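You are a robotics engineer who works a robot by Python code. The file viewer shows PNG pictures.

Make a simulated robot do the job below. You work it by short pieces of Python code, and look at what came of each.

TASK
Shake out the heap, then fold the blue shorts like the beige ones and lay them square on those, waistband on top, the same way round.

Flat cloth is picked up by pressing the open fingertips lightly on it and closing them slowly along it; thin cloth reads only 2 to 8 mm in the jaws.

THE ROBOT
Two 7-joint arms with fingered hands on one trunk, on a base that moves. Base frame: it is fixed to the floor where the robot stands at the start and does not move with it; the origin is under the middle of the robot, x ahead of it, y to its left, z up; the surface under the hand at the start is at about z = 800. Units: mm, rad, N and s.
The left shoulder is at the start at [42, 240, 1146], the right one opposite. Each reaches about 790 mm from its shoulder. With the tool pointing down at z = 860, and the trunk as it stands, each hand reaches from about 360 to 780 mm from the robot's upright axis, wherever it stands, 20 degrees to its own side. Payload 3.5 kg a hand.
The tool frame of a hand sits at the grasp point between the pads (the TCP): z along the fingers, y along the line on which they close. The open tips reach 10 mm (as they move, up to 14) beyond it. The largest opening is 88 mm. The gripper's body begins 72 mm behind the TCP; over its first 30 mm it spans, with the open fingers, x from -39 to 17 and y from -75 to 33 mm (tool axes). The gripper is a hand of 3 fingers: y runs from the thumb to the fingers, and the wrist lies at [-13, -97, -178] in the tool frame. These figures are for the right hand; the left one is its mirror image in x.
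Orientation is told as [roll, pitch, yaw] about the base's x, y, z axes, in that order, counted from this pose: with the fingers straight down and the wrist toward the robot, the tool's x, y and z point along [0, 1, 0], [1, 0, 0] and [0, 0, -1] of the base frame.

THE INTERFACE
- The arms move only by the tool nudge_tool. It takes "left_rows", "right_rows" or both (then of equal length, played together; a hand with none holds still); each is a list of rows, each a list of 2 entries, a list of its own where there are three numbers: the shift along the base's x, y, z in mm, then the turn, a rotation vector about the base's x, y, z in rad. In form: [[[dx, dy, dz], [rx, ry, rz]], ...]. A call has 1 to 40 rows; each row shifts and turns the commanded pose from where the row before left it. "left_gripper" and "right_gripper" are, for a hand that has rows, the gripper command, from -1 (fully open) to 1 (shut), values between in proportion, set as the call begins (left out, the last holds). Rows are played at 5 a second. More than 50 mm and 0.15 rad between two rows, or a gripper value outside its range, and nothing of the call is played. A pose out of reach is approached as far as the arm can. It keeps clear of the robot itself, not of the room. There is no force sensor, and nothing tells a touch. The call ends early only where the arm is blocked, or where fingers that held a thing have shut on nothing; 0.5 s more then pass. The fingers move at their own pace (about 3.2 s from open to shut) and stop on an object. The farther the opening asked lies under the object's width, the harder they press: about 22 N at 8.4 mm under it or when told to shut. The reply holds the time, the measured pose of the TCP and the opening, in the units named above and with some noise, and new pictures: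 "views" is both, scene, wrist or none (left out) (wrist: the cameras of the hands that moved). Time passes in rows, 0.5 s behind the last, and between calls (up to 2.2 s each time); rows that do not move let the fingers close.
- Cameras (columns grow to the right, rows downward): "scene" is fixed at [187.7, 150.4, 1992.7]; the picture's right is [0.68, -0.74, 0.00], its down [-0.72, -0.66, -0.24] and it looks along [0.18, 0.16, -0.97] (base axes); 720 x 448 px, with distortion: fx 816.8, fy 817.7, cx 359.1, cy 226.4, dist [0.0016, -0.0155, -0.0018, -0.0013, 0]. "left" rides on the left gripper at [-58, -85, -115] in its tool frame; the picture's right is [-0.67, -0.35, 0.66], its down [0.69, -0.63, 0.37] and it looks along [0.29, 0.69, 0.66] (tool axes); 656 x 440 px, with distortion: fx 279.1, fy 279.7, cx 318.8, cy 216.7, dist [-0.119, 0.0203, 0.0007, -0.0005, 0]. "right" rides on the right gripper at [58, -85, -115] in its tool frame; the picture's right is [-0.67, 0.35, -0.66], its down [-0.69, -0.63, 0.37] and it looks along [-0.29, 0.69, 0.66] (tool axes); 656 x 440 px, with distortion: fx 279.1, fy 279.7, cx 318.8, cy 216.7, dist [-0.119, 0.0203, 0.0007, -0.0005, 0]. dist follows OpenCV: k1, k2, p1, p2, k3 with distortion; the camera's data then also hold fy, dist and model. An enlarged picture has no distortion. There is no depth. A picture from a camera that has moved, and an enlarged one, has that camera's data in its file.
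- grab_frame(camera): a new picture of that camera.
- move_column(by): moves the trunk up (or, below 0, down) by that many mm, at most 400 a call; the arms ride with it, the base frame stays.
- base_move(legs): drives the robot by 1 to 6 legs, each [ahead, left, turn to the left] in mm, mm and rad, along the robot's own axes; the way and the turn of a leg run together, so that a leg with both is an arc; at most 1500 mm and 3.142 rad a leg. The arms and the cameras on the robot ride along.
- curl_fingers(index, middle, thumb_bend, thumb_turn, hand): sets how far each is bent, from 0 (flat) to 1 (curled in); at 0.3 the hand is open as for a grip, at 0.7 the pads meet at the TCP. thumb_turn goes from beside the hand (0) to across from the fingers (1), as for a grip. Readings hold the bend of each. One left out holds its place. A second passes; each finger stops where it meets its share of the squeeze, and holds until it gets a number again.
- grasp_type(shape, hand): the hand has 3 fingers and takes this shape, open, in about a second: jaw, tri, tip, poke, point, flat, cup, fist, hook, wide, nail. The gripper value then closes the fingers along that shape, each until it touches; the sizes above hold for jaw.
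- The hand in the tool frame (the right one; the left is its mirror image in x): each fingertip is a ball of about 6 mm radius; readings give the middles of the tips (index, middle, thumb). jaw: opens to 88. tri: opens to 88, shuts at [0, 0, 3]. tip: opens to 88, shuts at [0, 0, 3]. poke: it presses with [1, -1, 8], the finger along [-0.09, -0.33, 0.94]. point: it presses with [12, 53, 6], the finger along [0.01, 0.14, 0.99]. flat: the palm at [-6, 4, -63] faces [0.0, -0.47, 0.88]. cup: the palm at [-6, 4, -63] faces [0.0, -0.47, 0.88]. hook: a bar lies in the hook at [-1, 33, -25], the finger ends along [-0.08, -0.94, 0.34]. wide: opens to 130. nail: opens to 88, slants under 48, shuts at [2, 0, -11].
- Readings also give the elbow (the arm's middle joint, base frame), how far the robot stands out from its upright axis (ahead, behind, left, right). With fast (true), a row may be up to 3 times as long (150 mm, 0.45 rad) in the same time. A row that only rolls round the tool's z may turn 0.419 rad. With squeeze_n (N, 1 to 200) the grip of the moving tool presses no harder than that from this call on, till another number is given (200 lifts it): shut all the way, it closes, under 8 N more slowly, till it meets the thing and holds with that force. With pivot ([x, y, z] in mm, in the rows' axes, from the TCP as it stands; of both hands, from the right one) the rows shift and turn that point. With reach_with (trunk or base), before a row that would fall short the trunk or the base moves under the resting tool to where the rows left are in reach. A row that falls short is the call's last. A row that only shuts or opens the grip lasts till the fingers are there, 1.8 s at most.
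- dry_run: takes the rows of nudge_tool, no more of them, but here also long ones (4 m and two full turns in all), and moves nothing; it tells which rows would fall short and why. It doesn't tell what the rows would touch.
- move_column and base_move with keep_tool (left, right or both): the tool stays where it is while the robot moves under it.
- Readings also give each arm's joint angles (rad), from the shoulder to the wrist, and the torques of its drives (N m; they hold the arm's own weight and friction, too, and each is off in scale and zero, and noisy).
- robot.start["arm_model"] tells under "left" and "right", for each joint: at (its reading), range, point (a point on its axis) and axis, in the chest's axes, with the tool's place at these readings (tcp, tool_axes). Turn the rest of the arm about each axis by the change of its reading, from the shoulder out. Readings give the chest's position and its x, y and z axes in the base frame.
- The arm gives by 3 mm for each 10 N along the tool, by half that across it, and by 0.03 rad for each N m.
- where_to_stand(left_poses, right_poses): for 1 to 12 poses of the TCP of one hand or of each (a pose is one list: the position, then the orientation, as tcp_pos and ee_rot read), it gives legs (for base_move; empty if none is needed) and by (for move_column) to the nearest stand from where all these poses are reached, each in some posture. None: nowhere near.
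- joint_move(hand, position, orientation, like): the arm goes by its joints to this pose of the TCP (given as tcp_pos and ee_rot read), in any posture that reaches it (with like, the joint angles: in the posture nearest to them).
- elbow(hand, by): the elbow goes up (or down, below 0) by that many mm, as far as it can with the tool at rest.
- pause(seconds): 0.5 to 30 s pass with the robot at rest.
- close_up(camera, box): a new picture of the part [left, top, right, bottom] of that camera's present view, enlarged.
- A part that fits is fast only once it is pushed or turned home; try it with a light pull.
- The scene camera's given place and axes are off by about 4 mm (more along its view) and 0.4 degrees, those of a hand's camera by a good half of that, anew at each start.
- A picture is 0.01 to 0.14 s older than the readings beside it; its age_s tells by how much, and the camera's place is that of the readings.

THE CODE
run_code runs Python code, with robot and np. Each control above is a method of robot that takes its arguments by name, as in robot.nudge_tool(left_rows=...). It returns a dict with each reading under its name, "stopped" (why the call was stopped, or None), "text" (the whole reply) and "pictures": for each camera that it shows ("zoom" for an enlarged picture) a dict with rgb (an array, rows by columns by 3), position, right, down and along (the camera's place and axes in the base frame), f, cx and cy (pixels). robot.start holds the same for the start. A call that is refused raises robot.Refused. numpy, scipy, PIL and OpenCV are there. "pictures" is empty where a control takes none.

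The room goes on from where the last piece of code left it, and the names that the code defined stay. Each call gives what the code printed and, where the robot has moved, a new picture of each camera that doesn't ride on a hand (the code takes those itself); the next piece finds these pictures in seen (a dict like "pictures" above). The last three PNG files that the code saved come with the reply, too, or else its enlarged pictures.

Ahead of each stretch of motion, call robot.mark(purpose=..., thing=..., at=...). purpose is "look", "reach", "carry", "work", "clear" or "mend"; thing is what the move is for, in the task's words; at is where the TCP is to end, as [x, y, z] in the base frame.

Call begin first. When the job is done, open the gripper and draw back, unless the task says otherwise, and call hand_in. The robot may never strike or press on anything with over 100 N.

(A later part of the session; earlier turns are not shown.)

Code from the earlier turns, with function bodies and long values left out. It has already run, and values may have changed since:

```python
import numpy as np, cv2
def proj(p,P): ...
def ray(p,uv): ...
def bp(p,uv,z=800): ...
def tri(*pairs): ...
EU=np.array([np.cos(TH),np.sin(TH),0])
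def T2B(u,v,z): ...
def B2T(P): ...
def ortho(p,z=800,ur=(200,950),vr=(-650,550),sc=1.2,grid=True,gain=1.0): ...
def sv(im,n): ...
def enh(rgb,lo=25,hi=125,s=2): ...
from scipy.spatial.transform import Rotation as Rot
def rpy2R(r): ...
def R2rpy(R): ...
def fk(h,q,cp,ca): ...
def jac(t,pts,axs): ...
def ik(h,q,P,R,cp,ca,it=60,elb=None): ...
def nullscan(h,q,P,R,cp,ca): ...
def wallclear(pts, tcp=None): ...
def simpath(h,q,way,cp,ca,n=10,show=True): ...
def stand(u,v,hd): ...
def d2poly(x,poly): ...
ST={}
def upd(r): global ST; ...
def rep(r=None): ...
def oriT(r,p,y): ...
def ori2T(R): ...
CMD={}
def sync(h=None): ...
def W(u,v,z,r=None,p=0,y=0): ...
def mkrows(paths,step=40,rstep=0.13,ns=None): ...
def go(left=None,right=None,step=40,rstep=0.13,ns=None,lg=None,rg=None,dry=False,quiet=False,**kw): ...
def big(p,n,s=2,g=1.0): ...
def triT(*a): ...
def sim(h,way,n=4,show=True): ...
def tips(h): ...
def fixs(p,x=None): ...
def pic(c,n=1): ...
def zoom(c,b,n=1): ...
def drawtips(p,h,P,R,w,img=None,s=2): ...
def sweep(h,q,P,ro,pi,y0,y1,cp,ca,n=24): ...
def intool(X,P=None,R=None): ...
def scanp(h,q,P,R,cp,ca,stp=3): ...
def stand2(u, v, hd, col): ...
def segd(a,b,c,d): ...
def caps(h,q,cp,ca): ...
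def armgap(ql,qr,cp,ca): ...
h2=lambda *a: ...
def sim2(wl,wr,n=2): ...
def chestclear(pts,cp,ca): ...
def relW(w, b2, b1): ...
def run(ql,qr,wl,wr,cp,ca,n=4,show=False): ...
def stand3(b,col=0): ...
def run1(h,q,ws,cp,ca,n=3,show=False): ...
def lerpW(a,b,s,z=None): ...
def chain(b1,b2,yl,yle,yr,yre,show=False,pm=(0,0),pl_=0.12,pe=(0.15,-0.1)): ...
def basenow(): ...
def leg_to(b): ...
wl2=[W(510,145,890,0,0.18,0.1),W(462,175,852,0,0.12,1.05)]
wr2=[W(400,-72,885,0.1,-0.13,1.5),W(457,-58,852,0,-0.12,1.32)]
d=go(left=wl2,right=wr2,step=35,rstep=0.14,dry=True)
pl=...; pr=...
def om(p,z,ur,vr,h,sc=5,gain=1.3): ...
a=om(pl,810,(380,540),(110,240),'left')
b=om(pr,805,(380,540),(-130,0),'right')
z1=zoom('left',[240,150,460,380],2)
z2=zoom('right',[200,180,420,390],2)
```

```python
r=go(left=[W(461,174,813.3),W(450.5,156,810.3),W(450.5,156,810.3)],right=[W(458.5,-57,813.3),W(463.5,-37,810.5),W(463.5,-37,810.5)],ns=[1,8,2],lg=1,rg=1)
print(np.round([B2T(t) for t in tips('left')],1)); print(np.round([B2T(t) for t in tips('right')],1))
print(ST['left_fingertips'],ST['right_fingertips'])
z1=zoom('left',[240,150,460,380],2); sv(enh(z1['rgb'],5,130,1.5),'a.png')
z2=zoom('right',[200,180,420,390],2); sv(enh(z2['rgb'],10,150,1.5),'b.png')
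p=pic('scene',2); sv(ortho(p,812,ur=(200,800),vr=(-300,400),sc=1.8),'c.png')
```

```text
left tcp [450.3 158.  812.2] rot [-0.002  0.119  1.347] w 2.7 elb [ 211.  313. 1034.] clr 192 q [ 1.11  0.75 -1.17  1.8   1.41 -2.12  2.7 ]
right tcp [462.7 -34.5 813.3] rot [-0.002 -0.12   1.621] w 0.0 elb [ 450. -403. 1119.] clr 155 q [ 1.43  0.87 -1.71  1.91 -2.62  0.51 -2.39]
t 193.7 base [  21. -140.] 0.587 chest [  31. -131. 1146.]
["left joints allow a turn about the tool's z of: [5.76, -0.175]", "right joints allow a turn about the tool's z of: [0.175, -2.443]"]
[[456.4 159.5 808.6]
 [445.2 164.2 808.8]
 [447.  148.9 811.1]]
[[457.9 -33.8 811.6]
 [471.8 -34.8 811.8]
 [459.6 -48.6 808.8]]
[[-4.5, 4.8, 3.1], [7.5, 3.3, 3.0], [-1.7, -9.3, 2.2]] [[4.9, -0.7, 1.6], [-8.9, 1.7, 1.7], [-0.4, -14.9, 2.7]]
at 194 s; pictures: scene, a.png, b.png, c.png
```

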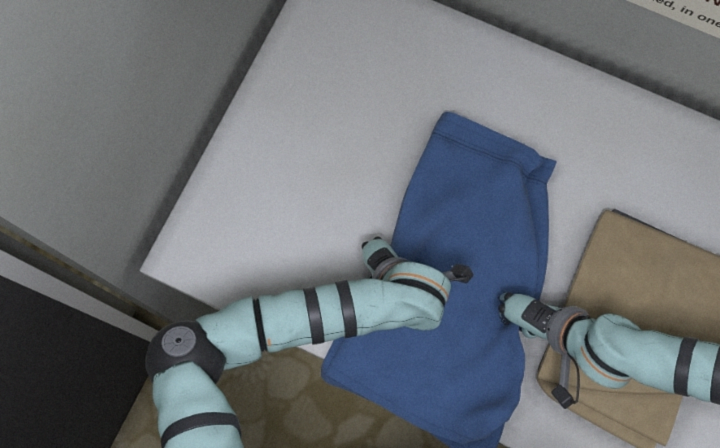

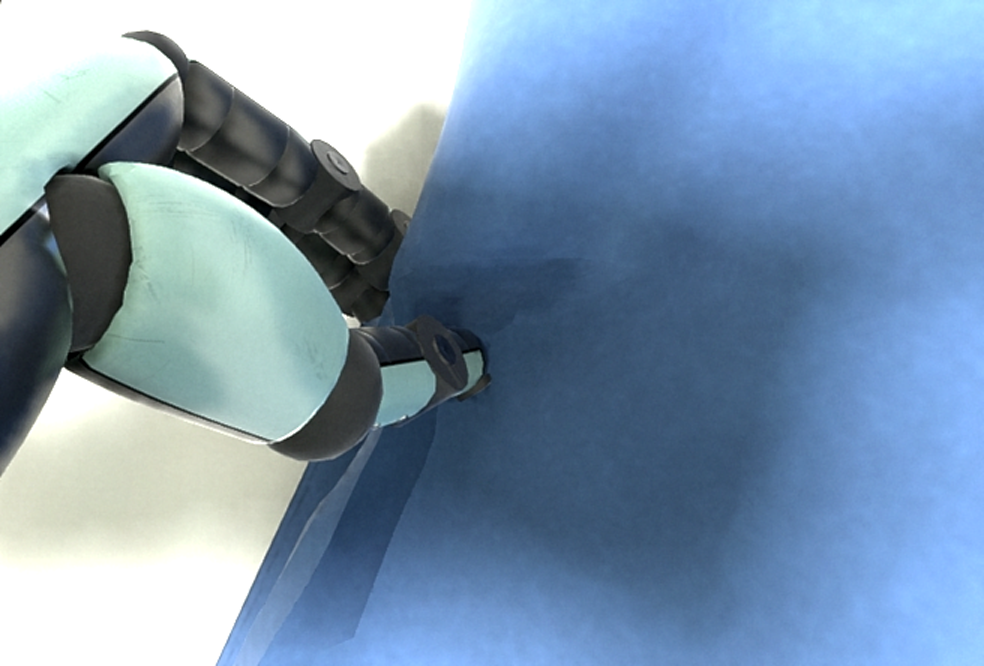

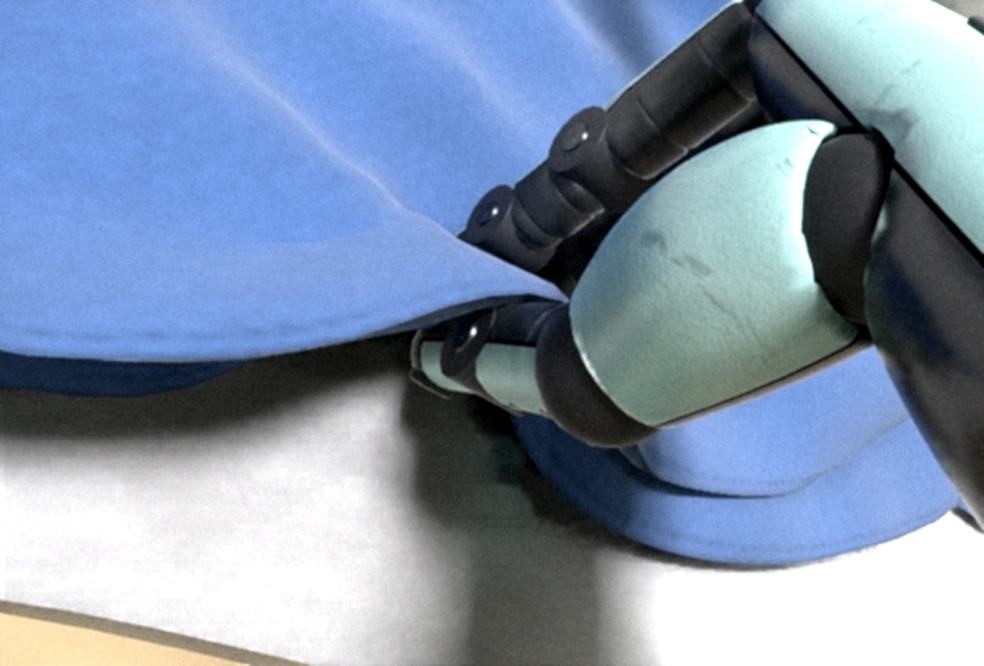

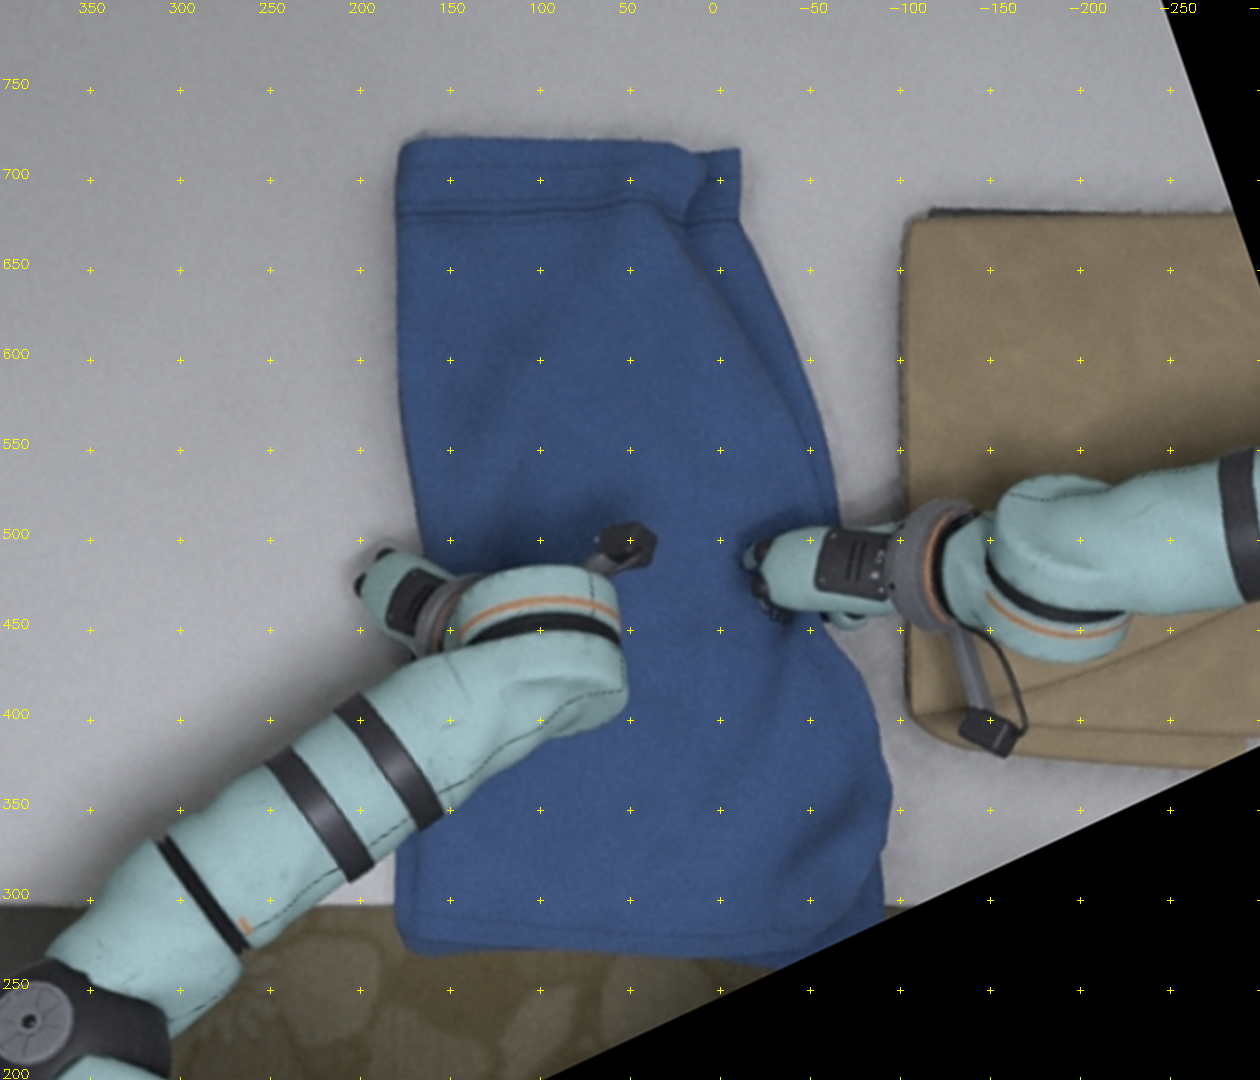

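```python
b1=basenow(); b2=(5,-30,-0.8)
ML=W(644,-380,1105,0,0.1,-0.55); MR=W(448,-380,1105,0,-0.1,-0.2)
MLp=relW(ML,b2,b1); MRp=relW(MR,b2,b1)
SL=CMD['left']; SR=CMD['right']
print(B2T(MLp[0]),B2T(MRp[0]))
robot.mark(purpose='work',thing='blue shorts',at=MLp[0].round().tolist())
wl2=[lerpW(SL,MLp,0.0,835),lerpW(SL,MLp,0.1,895)]; wr2=[lerpW(SR,MRp,0.0,835),lerpW(SR,MRp,0.1,895)]
r=go(left=wl2,right=wr2,ns=[2,3])
print(ST['left_fingertips'],ST['right_fingertips'])
pl=pic('left',2); pr=pic('right',2); big(pl,'b.png',s=1.5,g=1.2); big(pr,'c.png',s=1.5,g=1.3)
p=pic('scene',2); sv(ortho(p,830,ur=(200,800),vr=(-300,400),sc=1.8),'a.png')
```

```text
[ 626.38191266  264.80449731 1105.        ] [ 535.78588038   90.99897687 1105.        ]
left tcp [468.1 168.6 894.4] rot [-0.002  0.12   1.298] w 0.0 elb [ 222.  325. 1085.] clr 176 q [ 1.26  0.83 -1.11  1.85  1.63 -2.22  2.67]
right tcp [469.9 -21.2 895.1] rot [ 0.    -0.119  1.573] w 0.0 elb [ 452. -400. 1183.] clr 159 q [ 1.65  0.94 -1.7   2.01 -2.43  0.6  -2.4 ]
t 195.6 base [  21. -140.] 0.587 chest [  33. -130. 1146.]
["left joints allow a turn about the tool's z of: [3.316, -0.175]", "right joints allow a turn about the tool's z of: [2.094, -0.175]"]
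[[-6.0, 5.6, 3.7], [10.5, 1.5, 3.3], [-1.7, -9.3, 2.2]] [[5.3, -2.8, 2.6], [-9.5, 0.1, 2.6], [-0.4, -14.9, 2.7]]
at 197 s; pictures: scene, b.png, c.png, a.png
```

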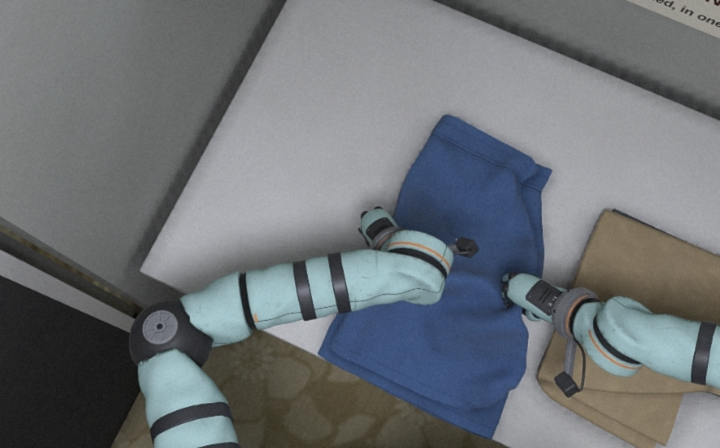

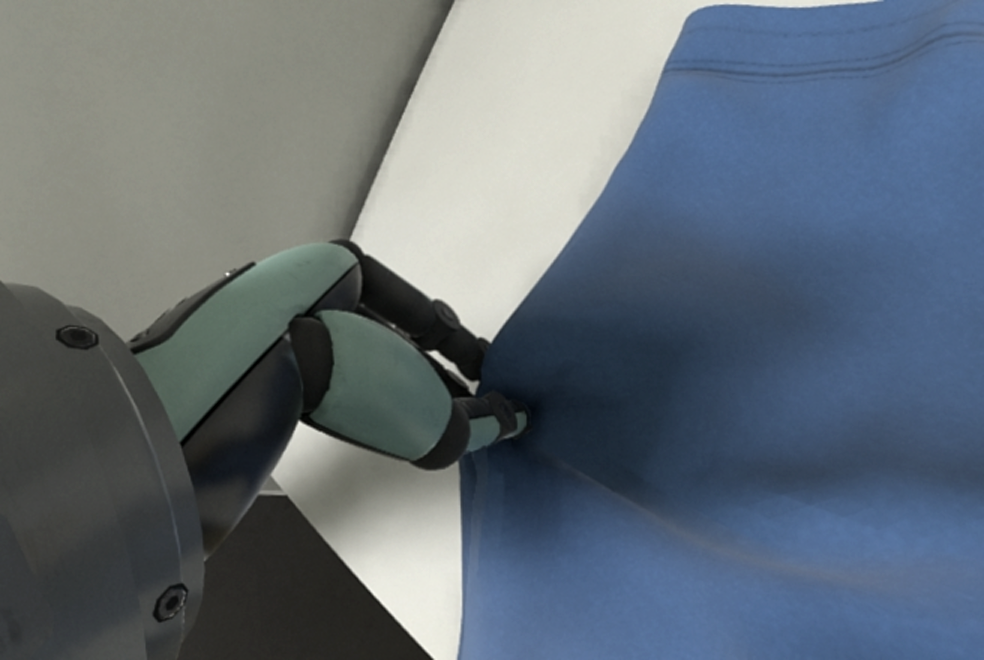

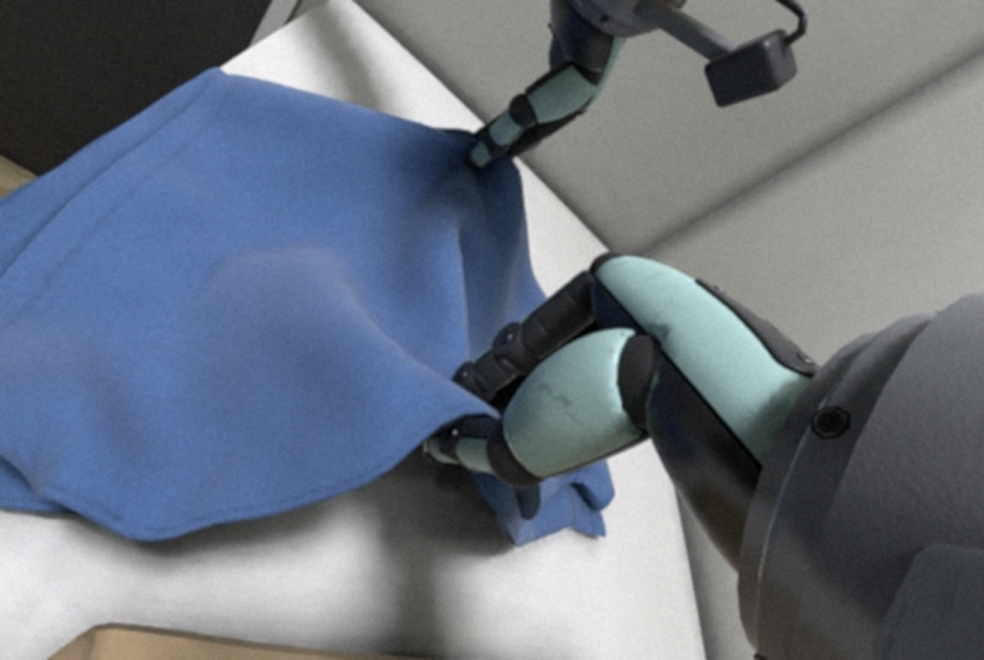

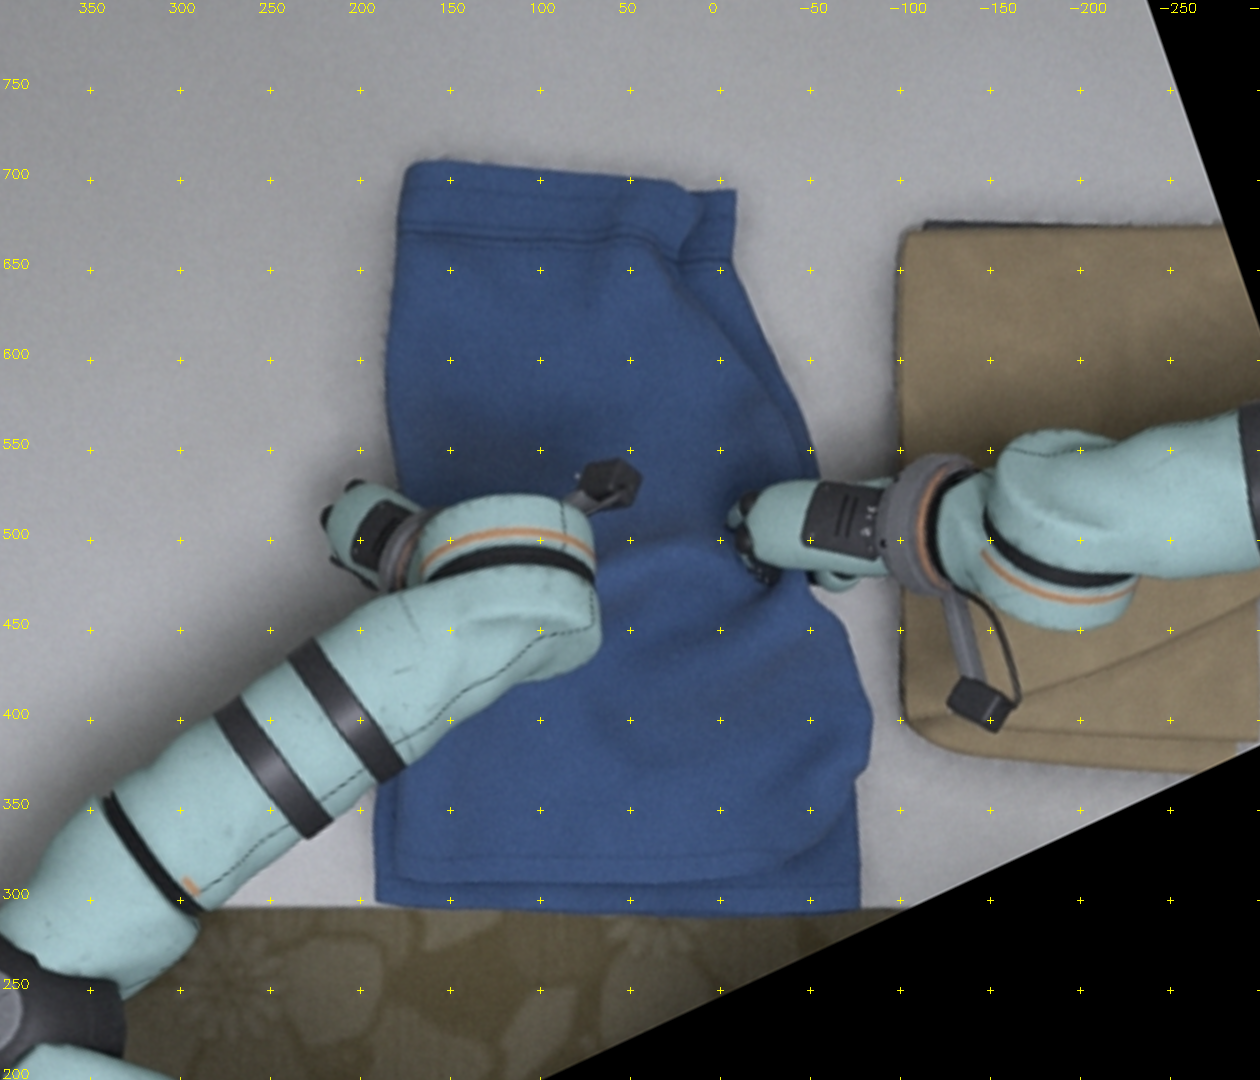

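```python
wl2=[lerpW(SL,MLp,0.45,1020),lerpW(SL,MLp,0.8,1085),MLp]; wr2=[lerpW(SR,MRp,0.45,1020),lerpW(SR,MRp,0.8,1085),MRp]
sim2(wl2,wr2,3)
d=go(left=wl2,right=wr2,step=28,dry=True)
if 'every row' in d['text']:
    r=go(left=wl2,right=wr2,step=28)
    print(ST['left_fingertips'],ST['right_fingertips'])
    pl=pic('left',2); pr=pic('right',2); big(pl,'b.png',s=1.5,g=1.2); big(pr,'c.png',s=1.5,g=1.3)
    p=pic('scene',2); big(p,'a.png')
```

```text
[ 240.  319. 1139.] [ 442. -366. 1264.] wall 174 171 gap 53 d 187 [ 1.4  0.9 -0.9  1.6  1.7 -2.2  2.2] [ 2.   0.9 -1.7  1.9 -2.   0.8 -2.5]
[ 268.  288. 1164.] [ 430. -319. 1295.] wall 187 209 gap 55 d 191 [ 1.6  0.7 -0.8  1.2  1.6 -2.1  1.6] [ 2.1  0.8 -1.6  1.7 -1.9  0.9 -2.6]
[ 286.  257. 1186.] [ 423. -287. 1301.] wall 219 224 gap 58 d 196 [ 1.7  0.6 -0.7  0.8  1.5 -1.9  1.3] [ 2.1  0.7 -1.6  1.5 -1.9  1.  -2.6]
12 rows: every row is in reach
left tcp [ 627.3  267.5 1103.6] rot [0.002 0.096 0.836] w 0.0 elb [ 283.  261. 1185.] clr 229 q [ 1.65  0.65 -0.74  0.86  1.48 -1.9   1.27]
right tcp [ 535.5   94.5 1103.6] rot [ 0.    -0.098  1.189] w 0.0 elb [ 420. -286. 1303.] clr 231 q [ 2.14  0.66 -1.62  1.5  -1.87  0.99 -2.57]
t 199.7 base [  21. -140.] 0.587 chest [  34. -130. 1146.]
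["left joints allow a turn about the tool's z of: [0.873, -0.524]", "right joints allow a turn about the tool's z of: [1.396, -0.175]"]
[[-4.2, 5.2, 4.0], [11.0, 0.8, 1.6], [-4.7, -9.4, 2.7]] [[5.3, -2.8, 2.6], [-9.5, 0.1, 2.6], [-1.9, -15.1, 2.1]]
at 201 s; pictures: scene, b.png, c.png, a.png
```

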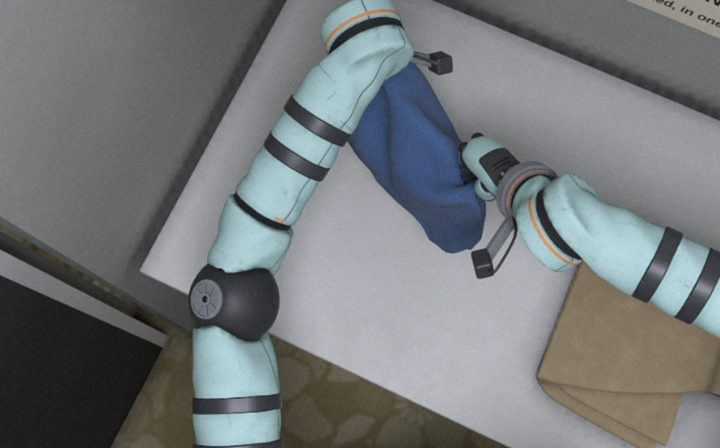

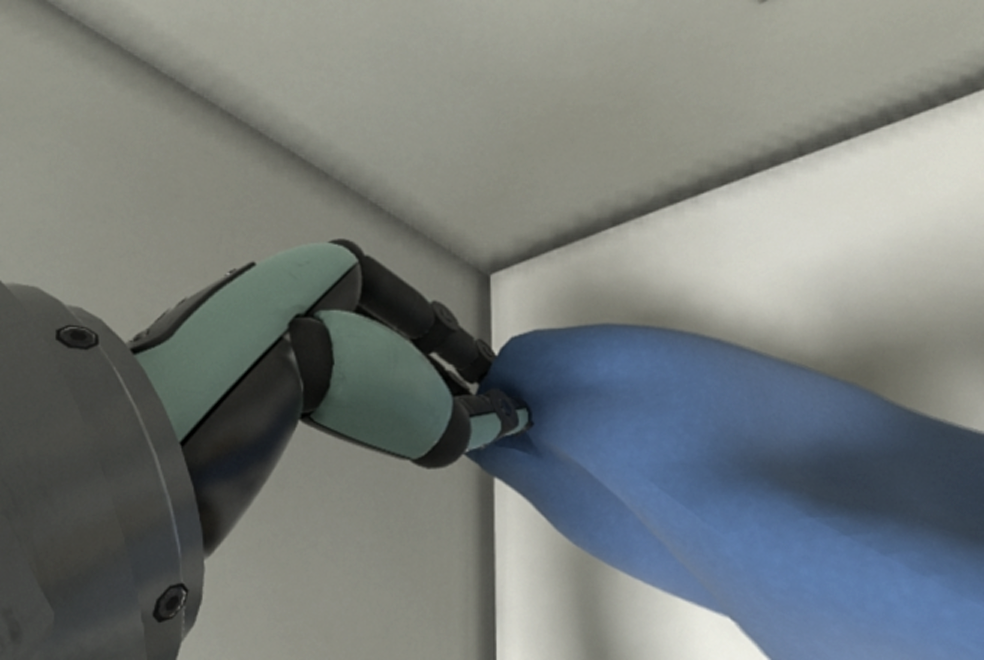

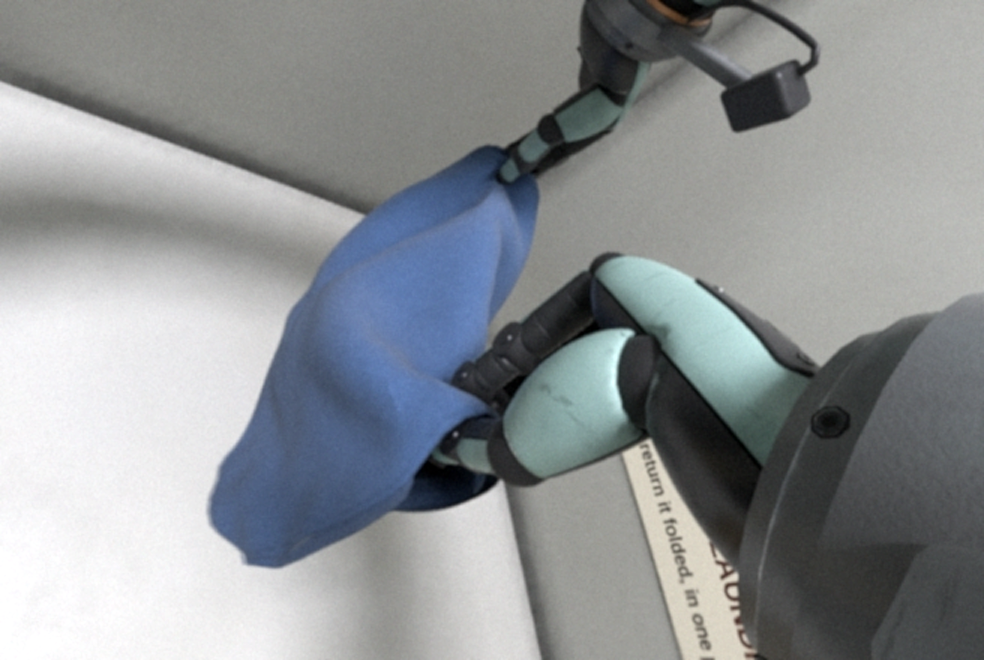

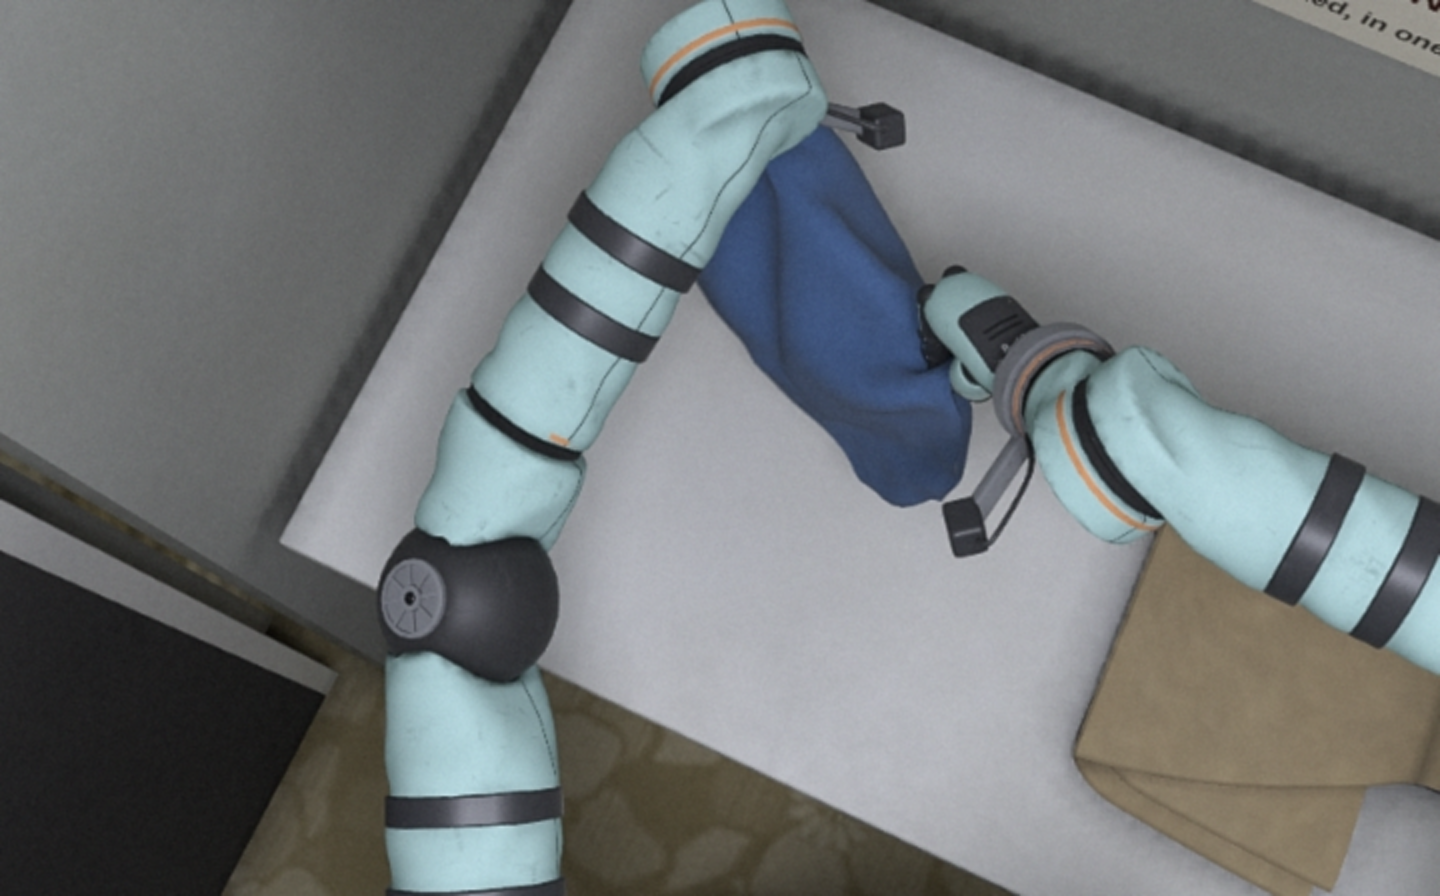

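```python
z1=zoom('scene',[330,110,530,270],3); sv(enh(z1['rgb'],10,130,2),'a.png')
z2=zoom('right',[110,180,360,400],3); sv(enh(z2['rgb'],10,150,2),'b.png')
sv(enh(pl['rgb'],60,200,2),'c.png')
```

```text
at 203 s; pictures: a.png, b.png, c.png
```

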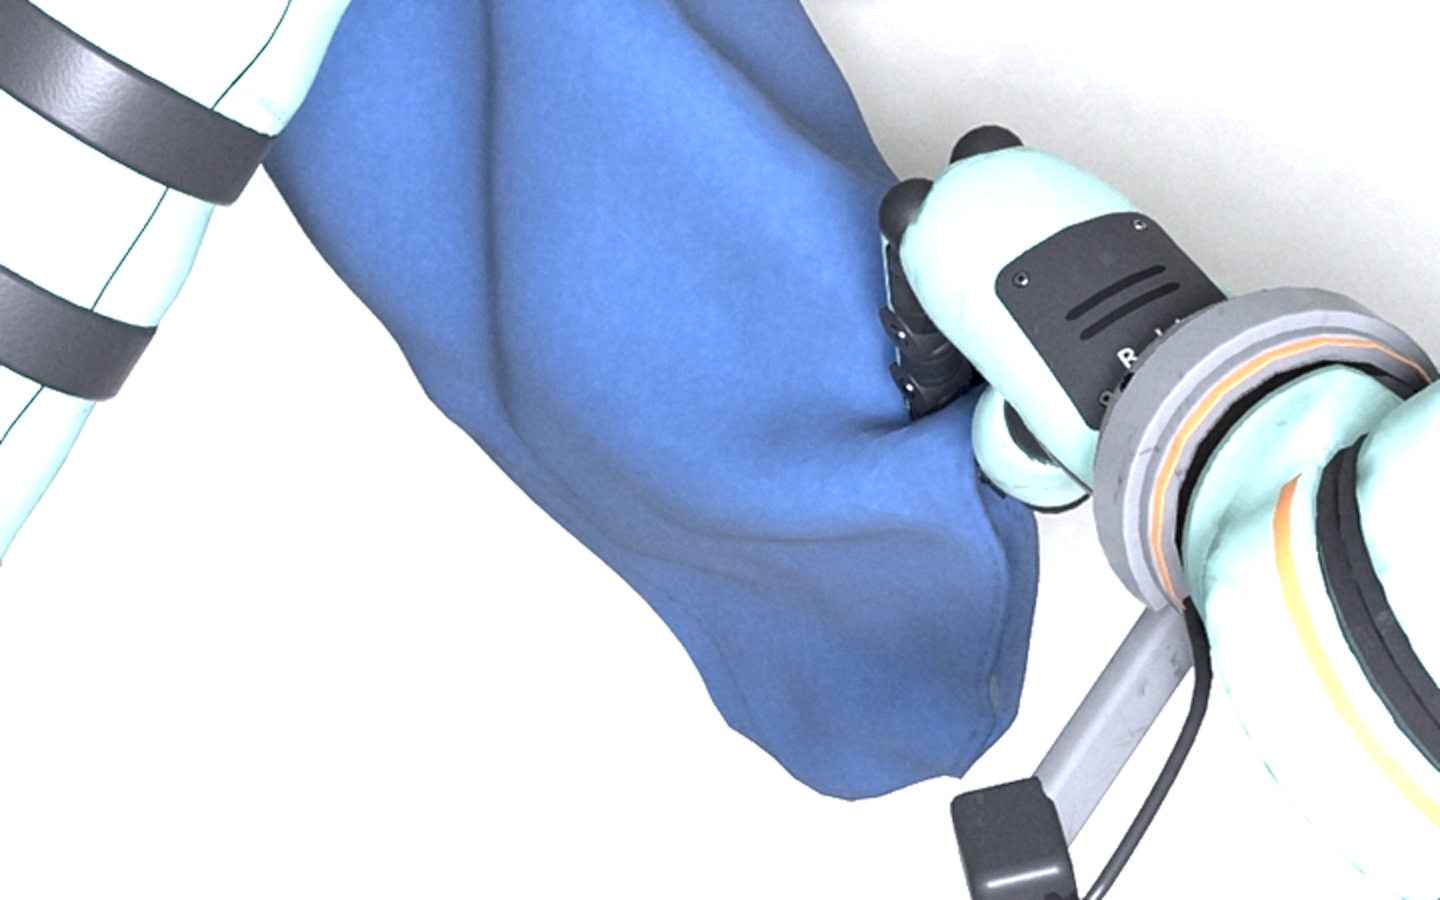

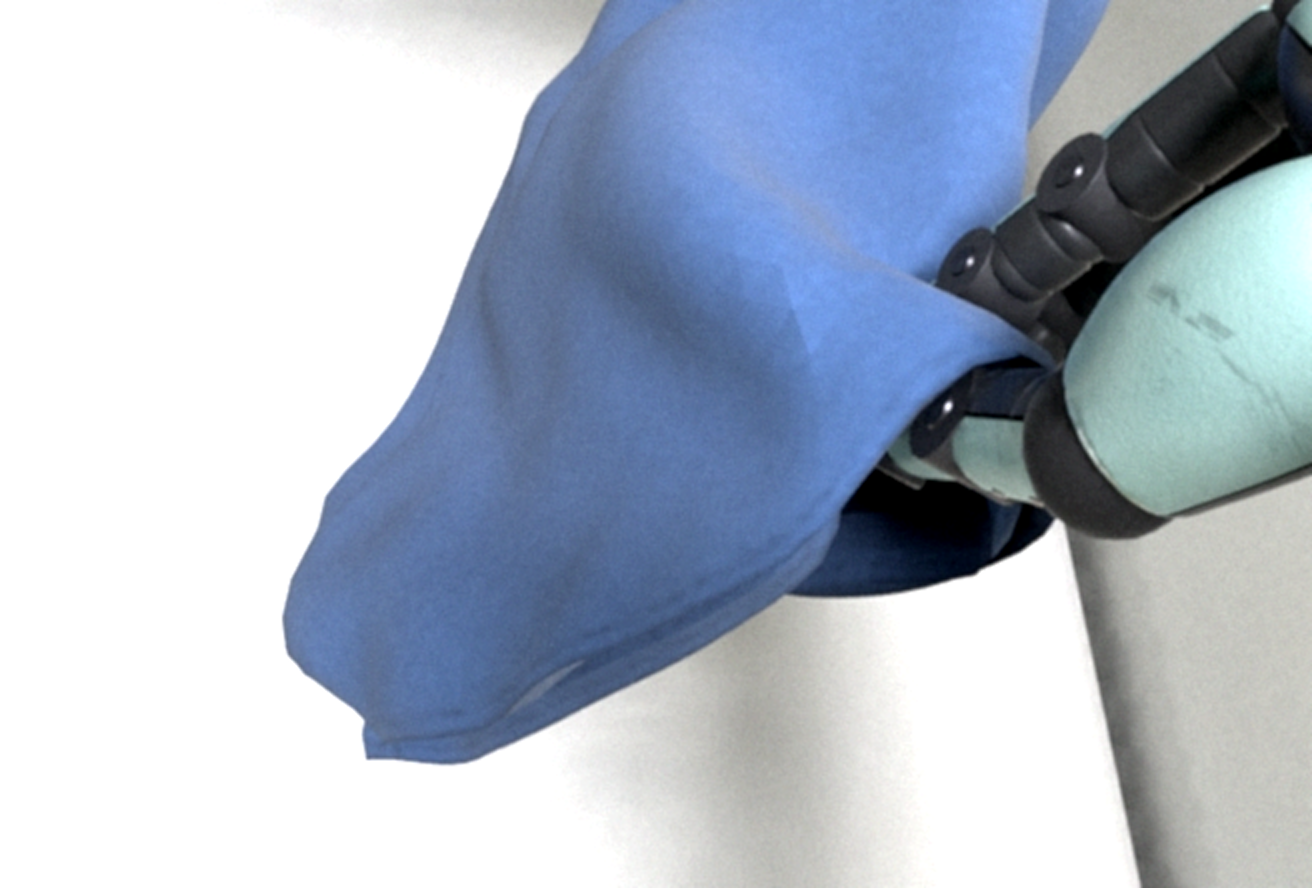

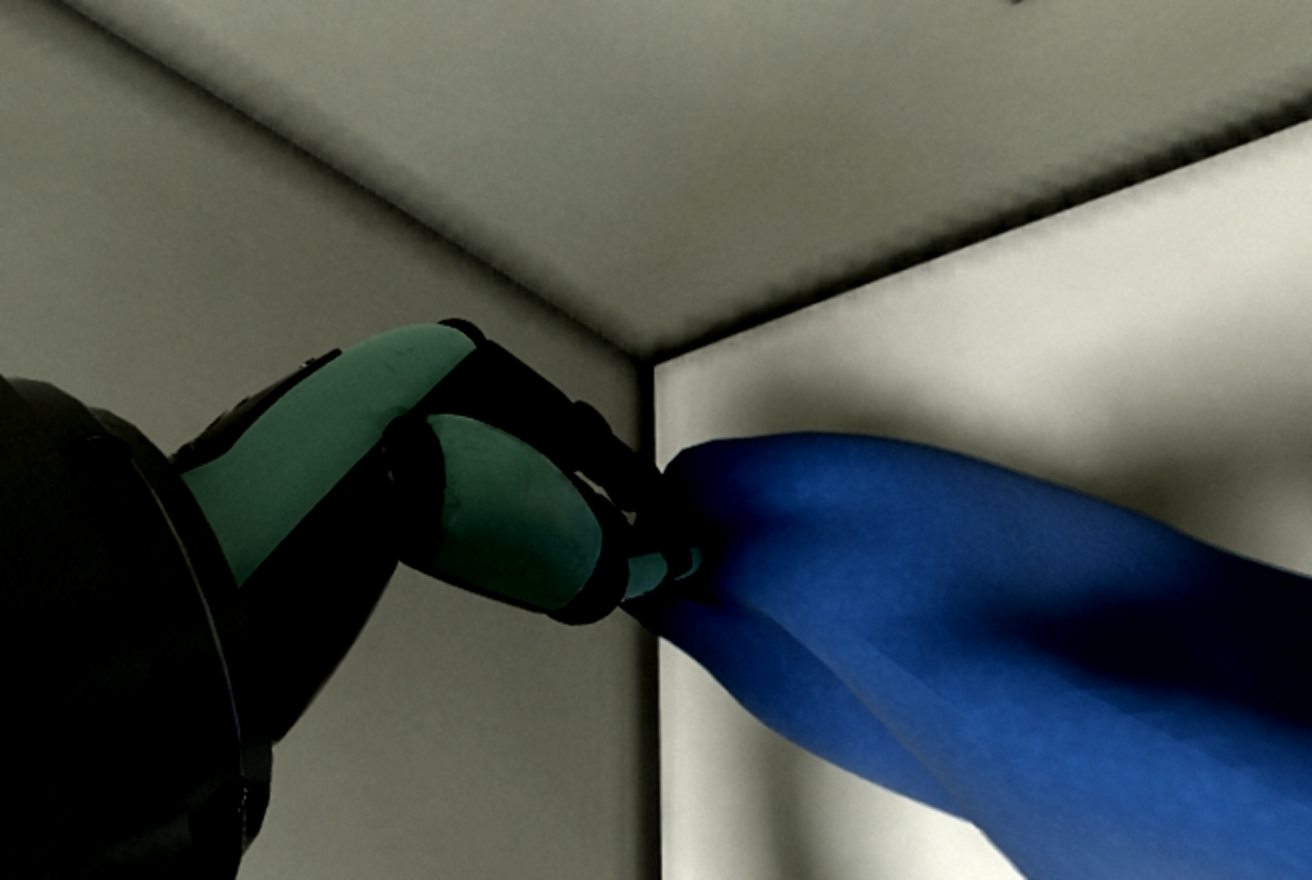

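```python
for nm,a,b in [('sharp',(962,777),(368,757)),('round',(850,798),(285,630)),('hem bump',(730,725),(328,495)),('hem mid',(428,395),(530,105)),('kink',(1015,715),(470,762))]:
    X,e=tri((z1,np.array(a)/2),(z2,np.array(b)/2))
    Xm=relW((X,np.eye(3)),b1,b2)[0]
    print(nm,np.round(B2T(X)),e,'at M:',np.round(B2T(Xm)))
```

```text
sharp [496.  56. 972.] [0.2, 0.2] at M: [ 398. -361.  972.]
round [476.  77. 995.] [0.6, 0.6] at M: [ 408. -333.  995.]
hem bump [493. 109. 940.] [0.5, 0.5] at M: [ 445. -334.  940.]
hem mid [530. 206. 962.] [0.2, 0.2] at M: [ 547. -322.  962.]
kink [519.  50. 956.] [0.4, 0.4] at M: [ 404. -384.  956.]
at 203 s; pictures: none, as the robot has not moved
```

```python
z1=zoom('scene',[400,185,520,260],6); sv(enh(z1['rgb'],20,95,2),'a.png')
z2=zoom('right',[125,290,275,390],6); sv(enh(z2['rgb'],30,115,2),'b.png')
```

```text
at 203 s; pictures: a.png, b.png
```

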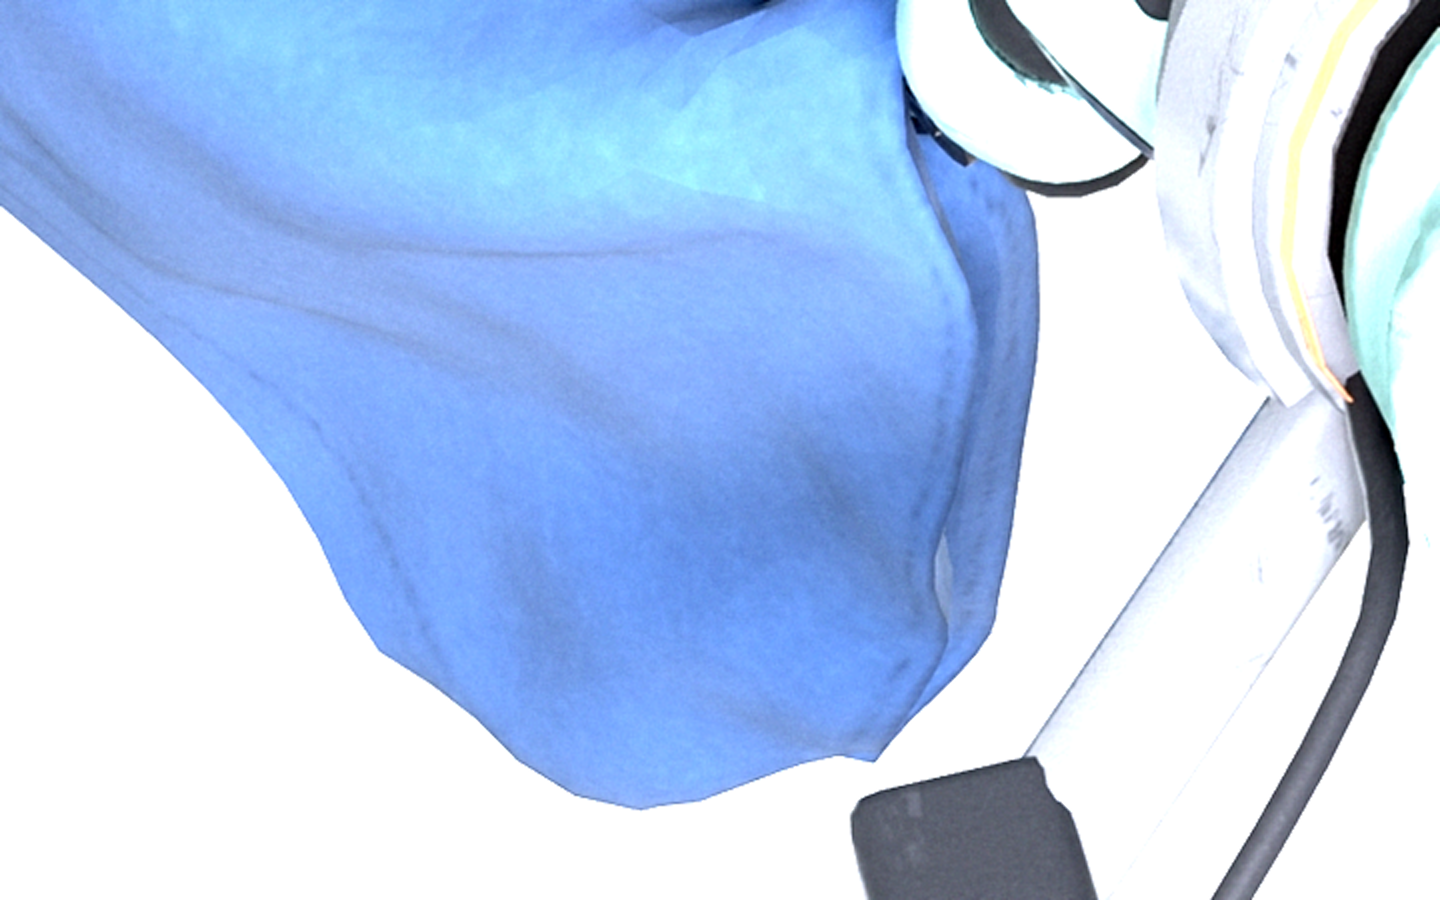

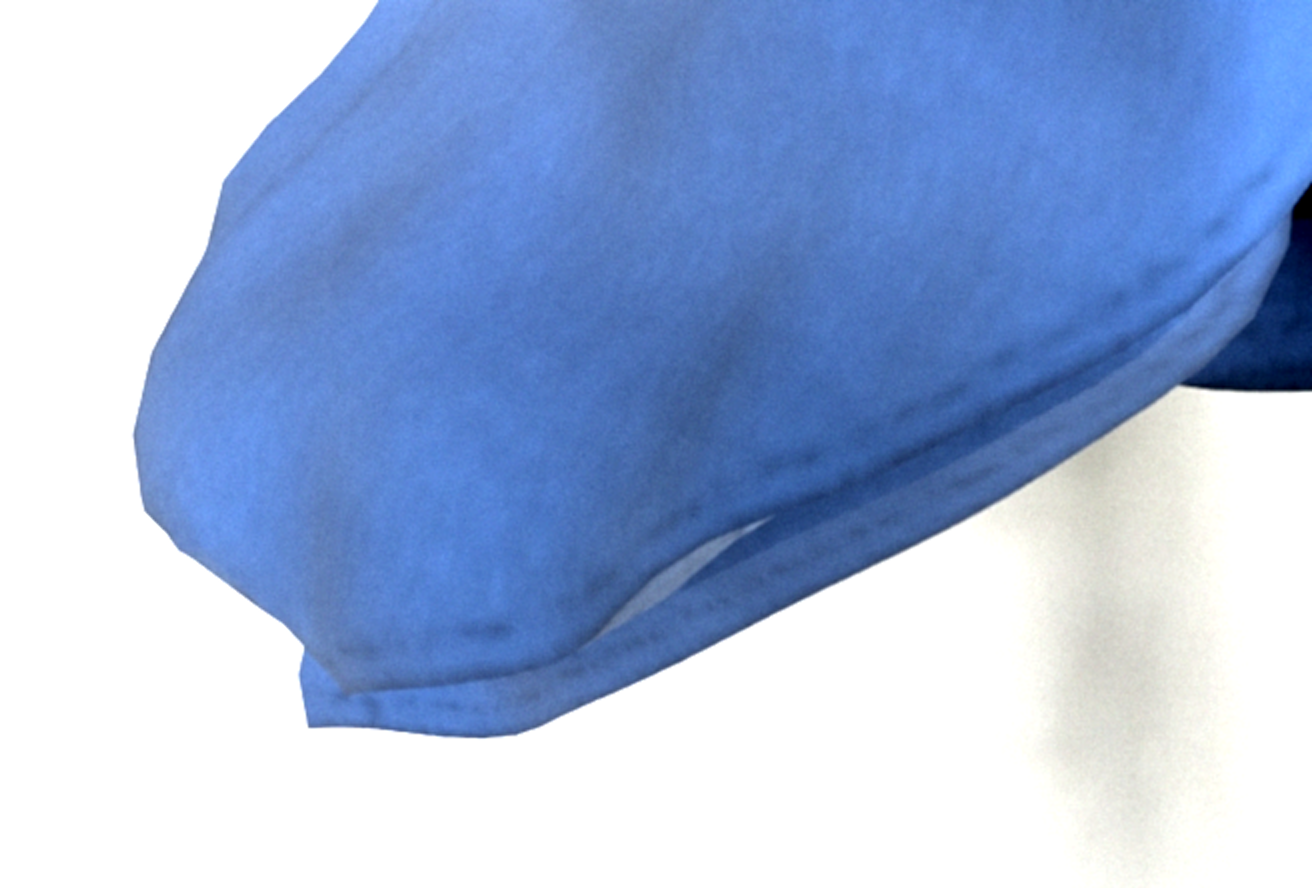

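```python
def WR(u,v,z,p,y,phi):
    return (T2B(u,v,z),Rot.from_rotvec(-phi*EU).as_matrix()@oriT(0,p,y))
qlM=np.array(ST['left_joint angles']); qrM=np.array(ST['right_joint angles'])
def lay(b2,path,show=False,yl=-0.55,yr=-0.2):
    c2,a2=stand3(b2); c1,a1=stand3(b1)
    wl_=[WR(644,v,z,0.1,yl,ph) for v,z,ph in path]; wr_=[WR(448,v,z,-0.1,yr,ph) for v,z,ph in path]
    w=1e9
    for s in (0.25,0.5,0.75,1):
        c,a=stand3(np.array(b1)+(np.array(b2)-b1)*s); w=min(w,wallclear(fk('right',qrM,c,a)[2]))
    ql,qr,m=run(qlM,qrM,wl_,wr_,c2,a2,n=3,show=show); m['move']=round(w)
    return m
for ph in (0.3,0.5,0.7):
  path=[(-425,1075,ph*0.8),(-345,985,ph),(-230,915,ph),(-110,850,ph)]
  for b2 in [(5,-30,-0.8),(5,20,-0.8),(-30,20,-0.8),(0,60,-0.9),(0,0,-0.65),(30,40,-0.7)]:
    print(ph,b2,lay(b2,path))
```

```text
0.3 (5, -30, -0.8) {'wall': 142.57, 'gap': 57.24, 'chest': 93.98, 'err': 0.0, 'lim': 0.06, 'move': 125}
0.3 (5, 20, -0.8) {'wall': 159.47, 'gap': 57.23, 'chest': 123.11, 'err': 0.0, 'lim': 0.2, 'move': 159}
0.3 (-30, 20, -0.8) {'wall': 166.61, 'gap': 46.6, 'chest': 118.79, 'err': 0.1, 'lim': 0.13, 'move': 159}
0.3 (0, 60, -0.9) {'wall': 167.88, 'gap': -47.75, 'chest': 117.84, 'err': 4.75, 'lim': 0.0, 'move': 166}
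0.3 (0, 0, -0.65) {'wall': 140.76, 'gap': 45.13, 'chest': 134.98, 'err': 0.1, 'lim': 0.18, 'move': 151}
0.3 (30, 40, -0.7) {'wall': 153.33, 'gap': 46.95, 'chest': 128.95, 'err': 0.11, 'lim': 0.07, 'move': 171}
0.5 (5, -30, -0.8) {'wall': 149.14, 'gap': 52.6, 'chest': 89.72, 'err': 0.16, 'lim': 0.0, 'move': 125}
0.5 (5, 20, -0.8) {'wall': 177.43, 'gap': 57.21, 'chest': 103.37, 'err': 0.0, 'lim': 0.08, 'move': 159}
0.5 (-30, 20, -0.8) {'wall': 185.97, 'gap': 57.2, 'chest': 93.51, 'err': 0.0, 'lim': 0.0, 'move': 159}
0.5 (0, 60, -0.9) {'wall': 186.97, 'gap': 56.54, 'chest': 105.67, 'err': 0.0, 'lim': 0.08, 'move': 166}
0.5 (0, 0, -0.65) {'wall': 156.87, 'gap': 57.53, 'chest': 119.42, 'err': 0.0, 'lim': 0.16, 'move': 151}
0.5 (30, 40, -0.7) {'wall': 170.27, 'gap': 57.52, 'chest': 111.98, 'err': 0.0, 'lim': 0.07, 'move': 171}
0.7 (5, -30, -0.8) {'wall': 155.29, 'gap': 54.89, 'chest': 81.75, 'err': 0.44, 'lim': 0.0, 'move': 125}
0.7 (5, 20, -0.8) {'wall': 191.7, 'gap': 56.28, 'chest': 92.89, 'err': 0.1, 'lim': 0.0, 'move': 159}
0.7 (-30, 20, -0.8) {'wall': 202.92, 'gap': 57.17, 'chest': 91.44, 'err': 0.27, 'lim': 0.0, 'move': 159}
0.7 (0, 60, -0.9) {'wall': 196.12, 'gap': 56.32, 'chest': 94.86, 'err': 0.09, 'lim': 0.0, 'move': 166}
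0.7 (0, 0, -0.65) {'wall': 172.31, 'gap': 57.78, 'chest': 93.68, 'err': 0.0, 'lim': 0.02, 'move': 151}
0.7 (30, 40, -0.7) {'wall': 185.5, 'gap': 57.67, 'chest': 99.93, 'err': 0.0, 'lim': 0.04, 'move': 171}
at 203 s; pictures: none, as the robot has not moved
```

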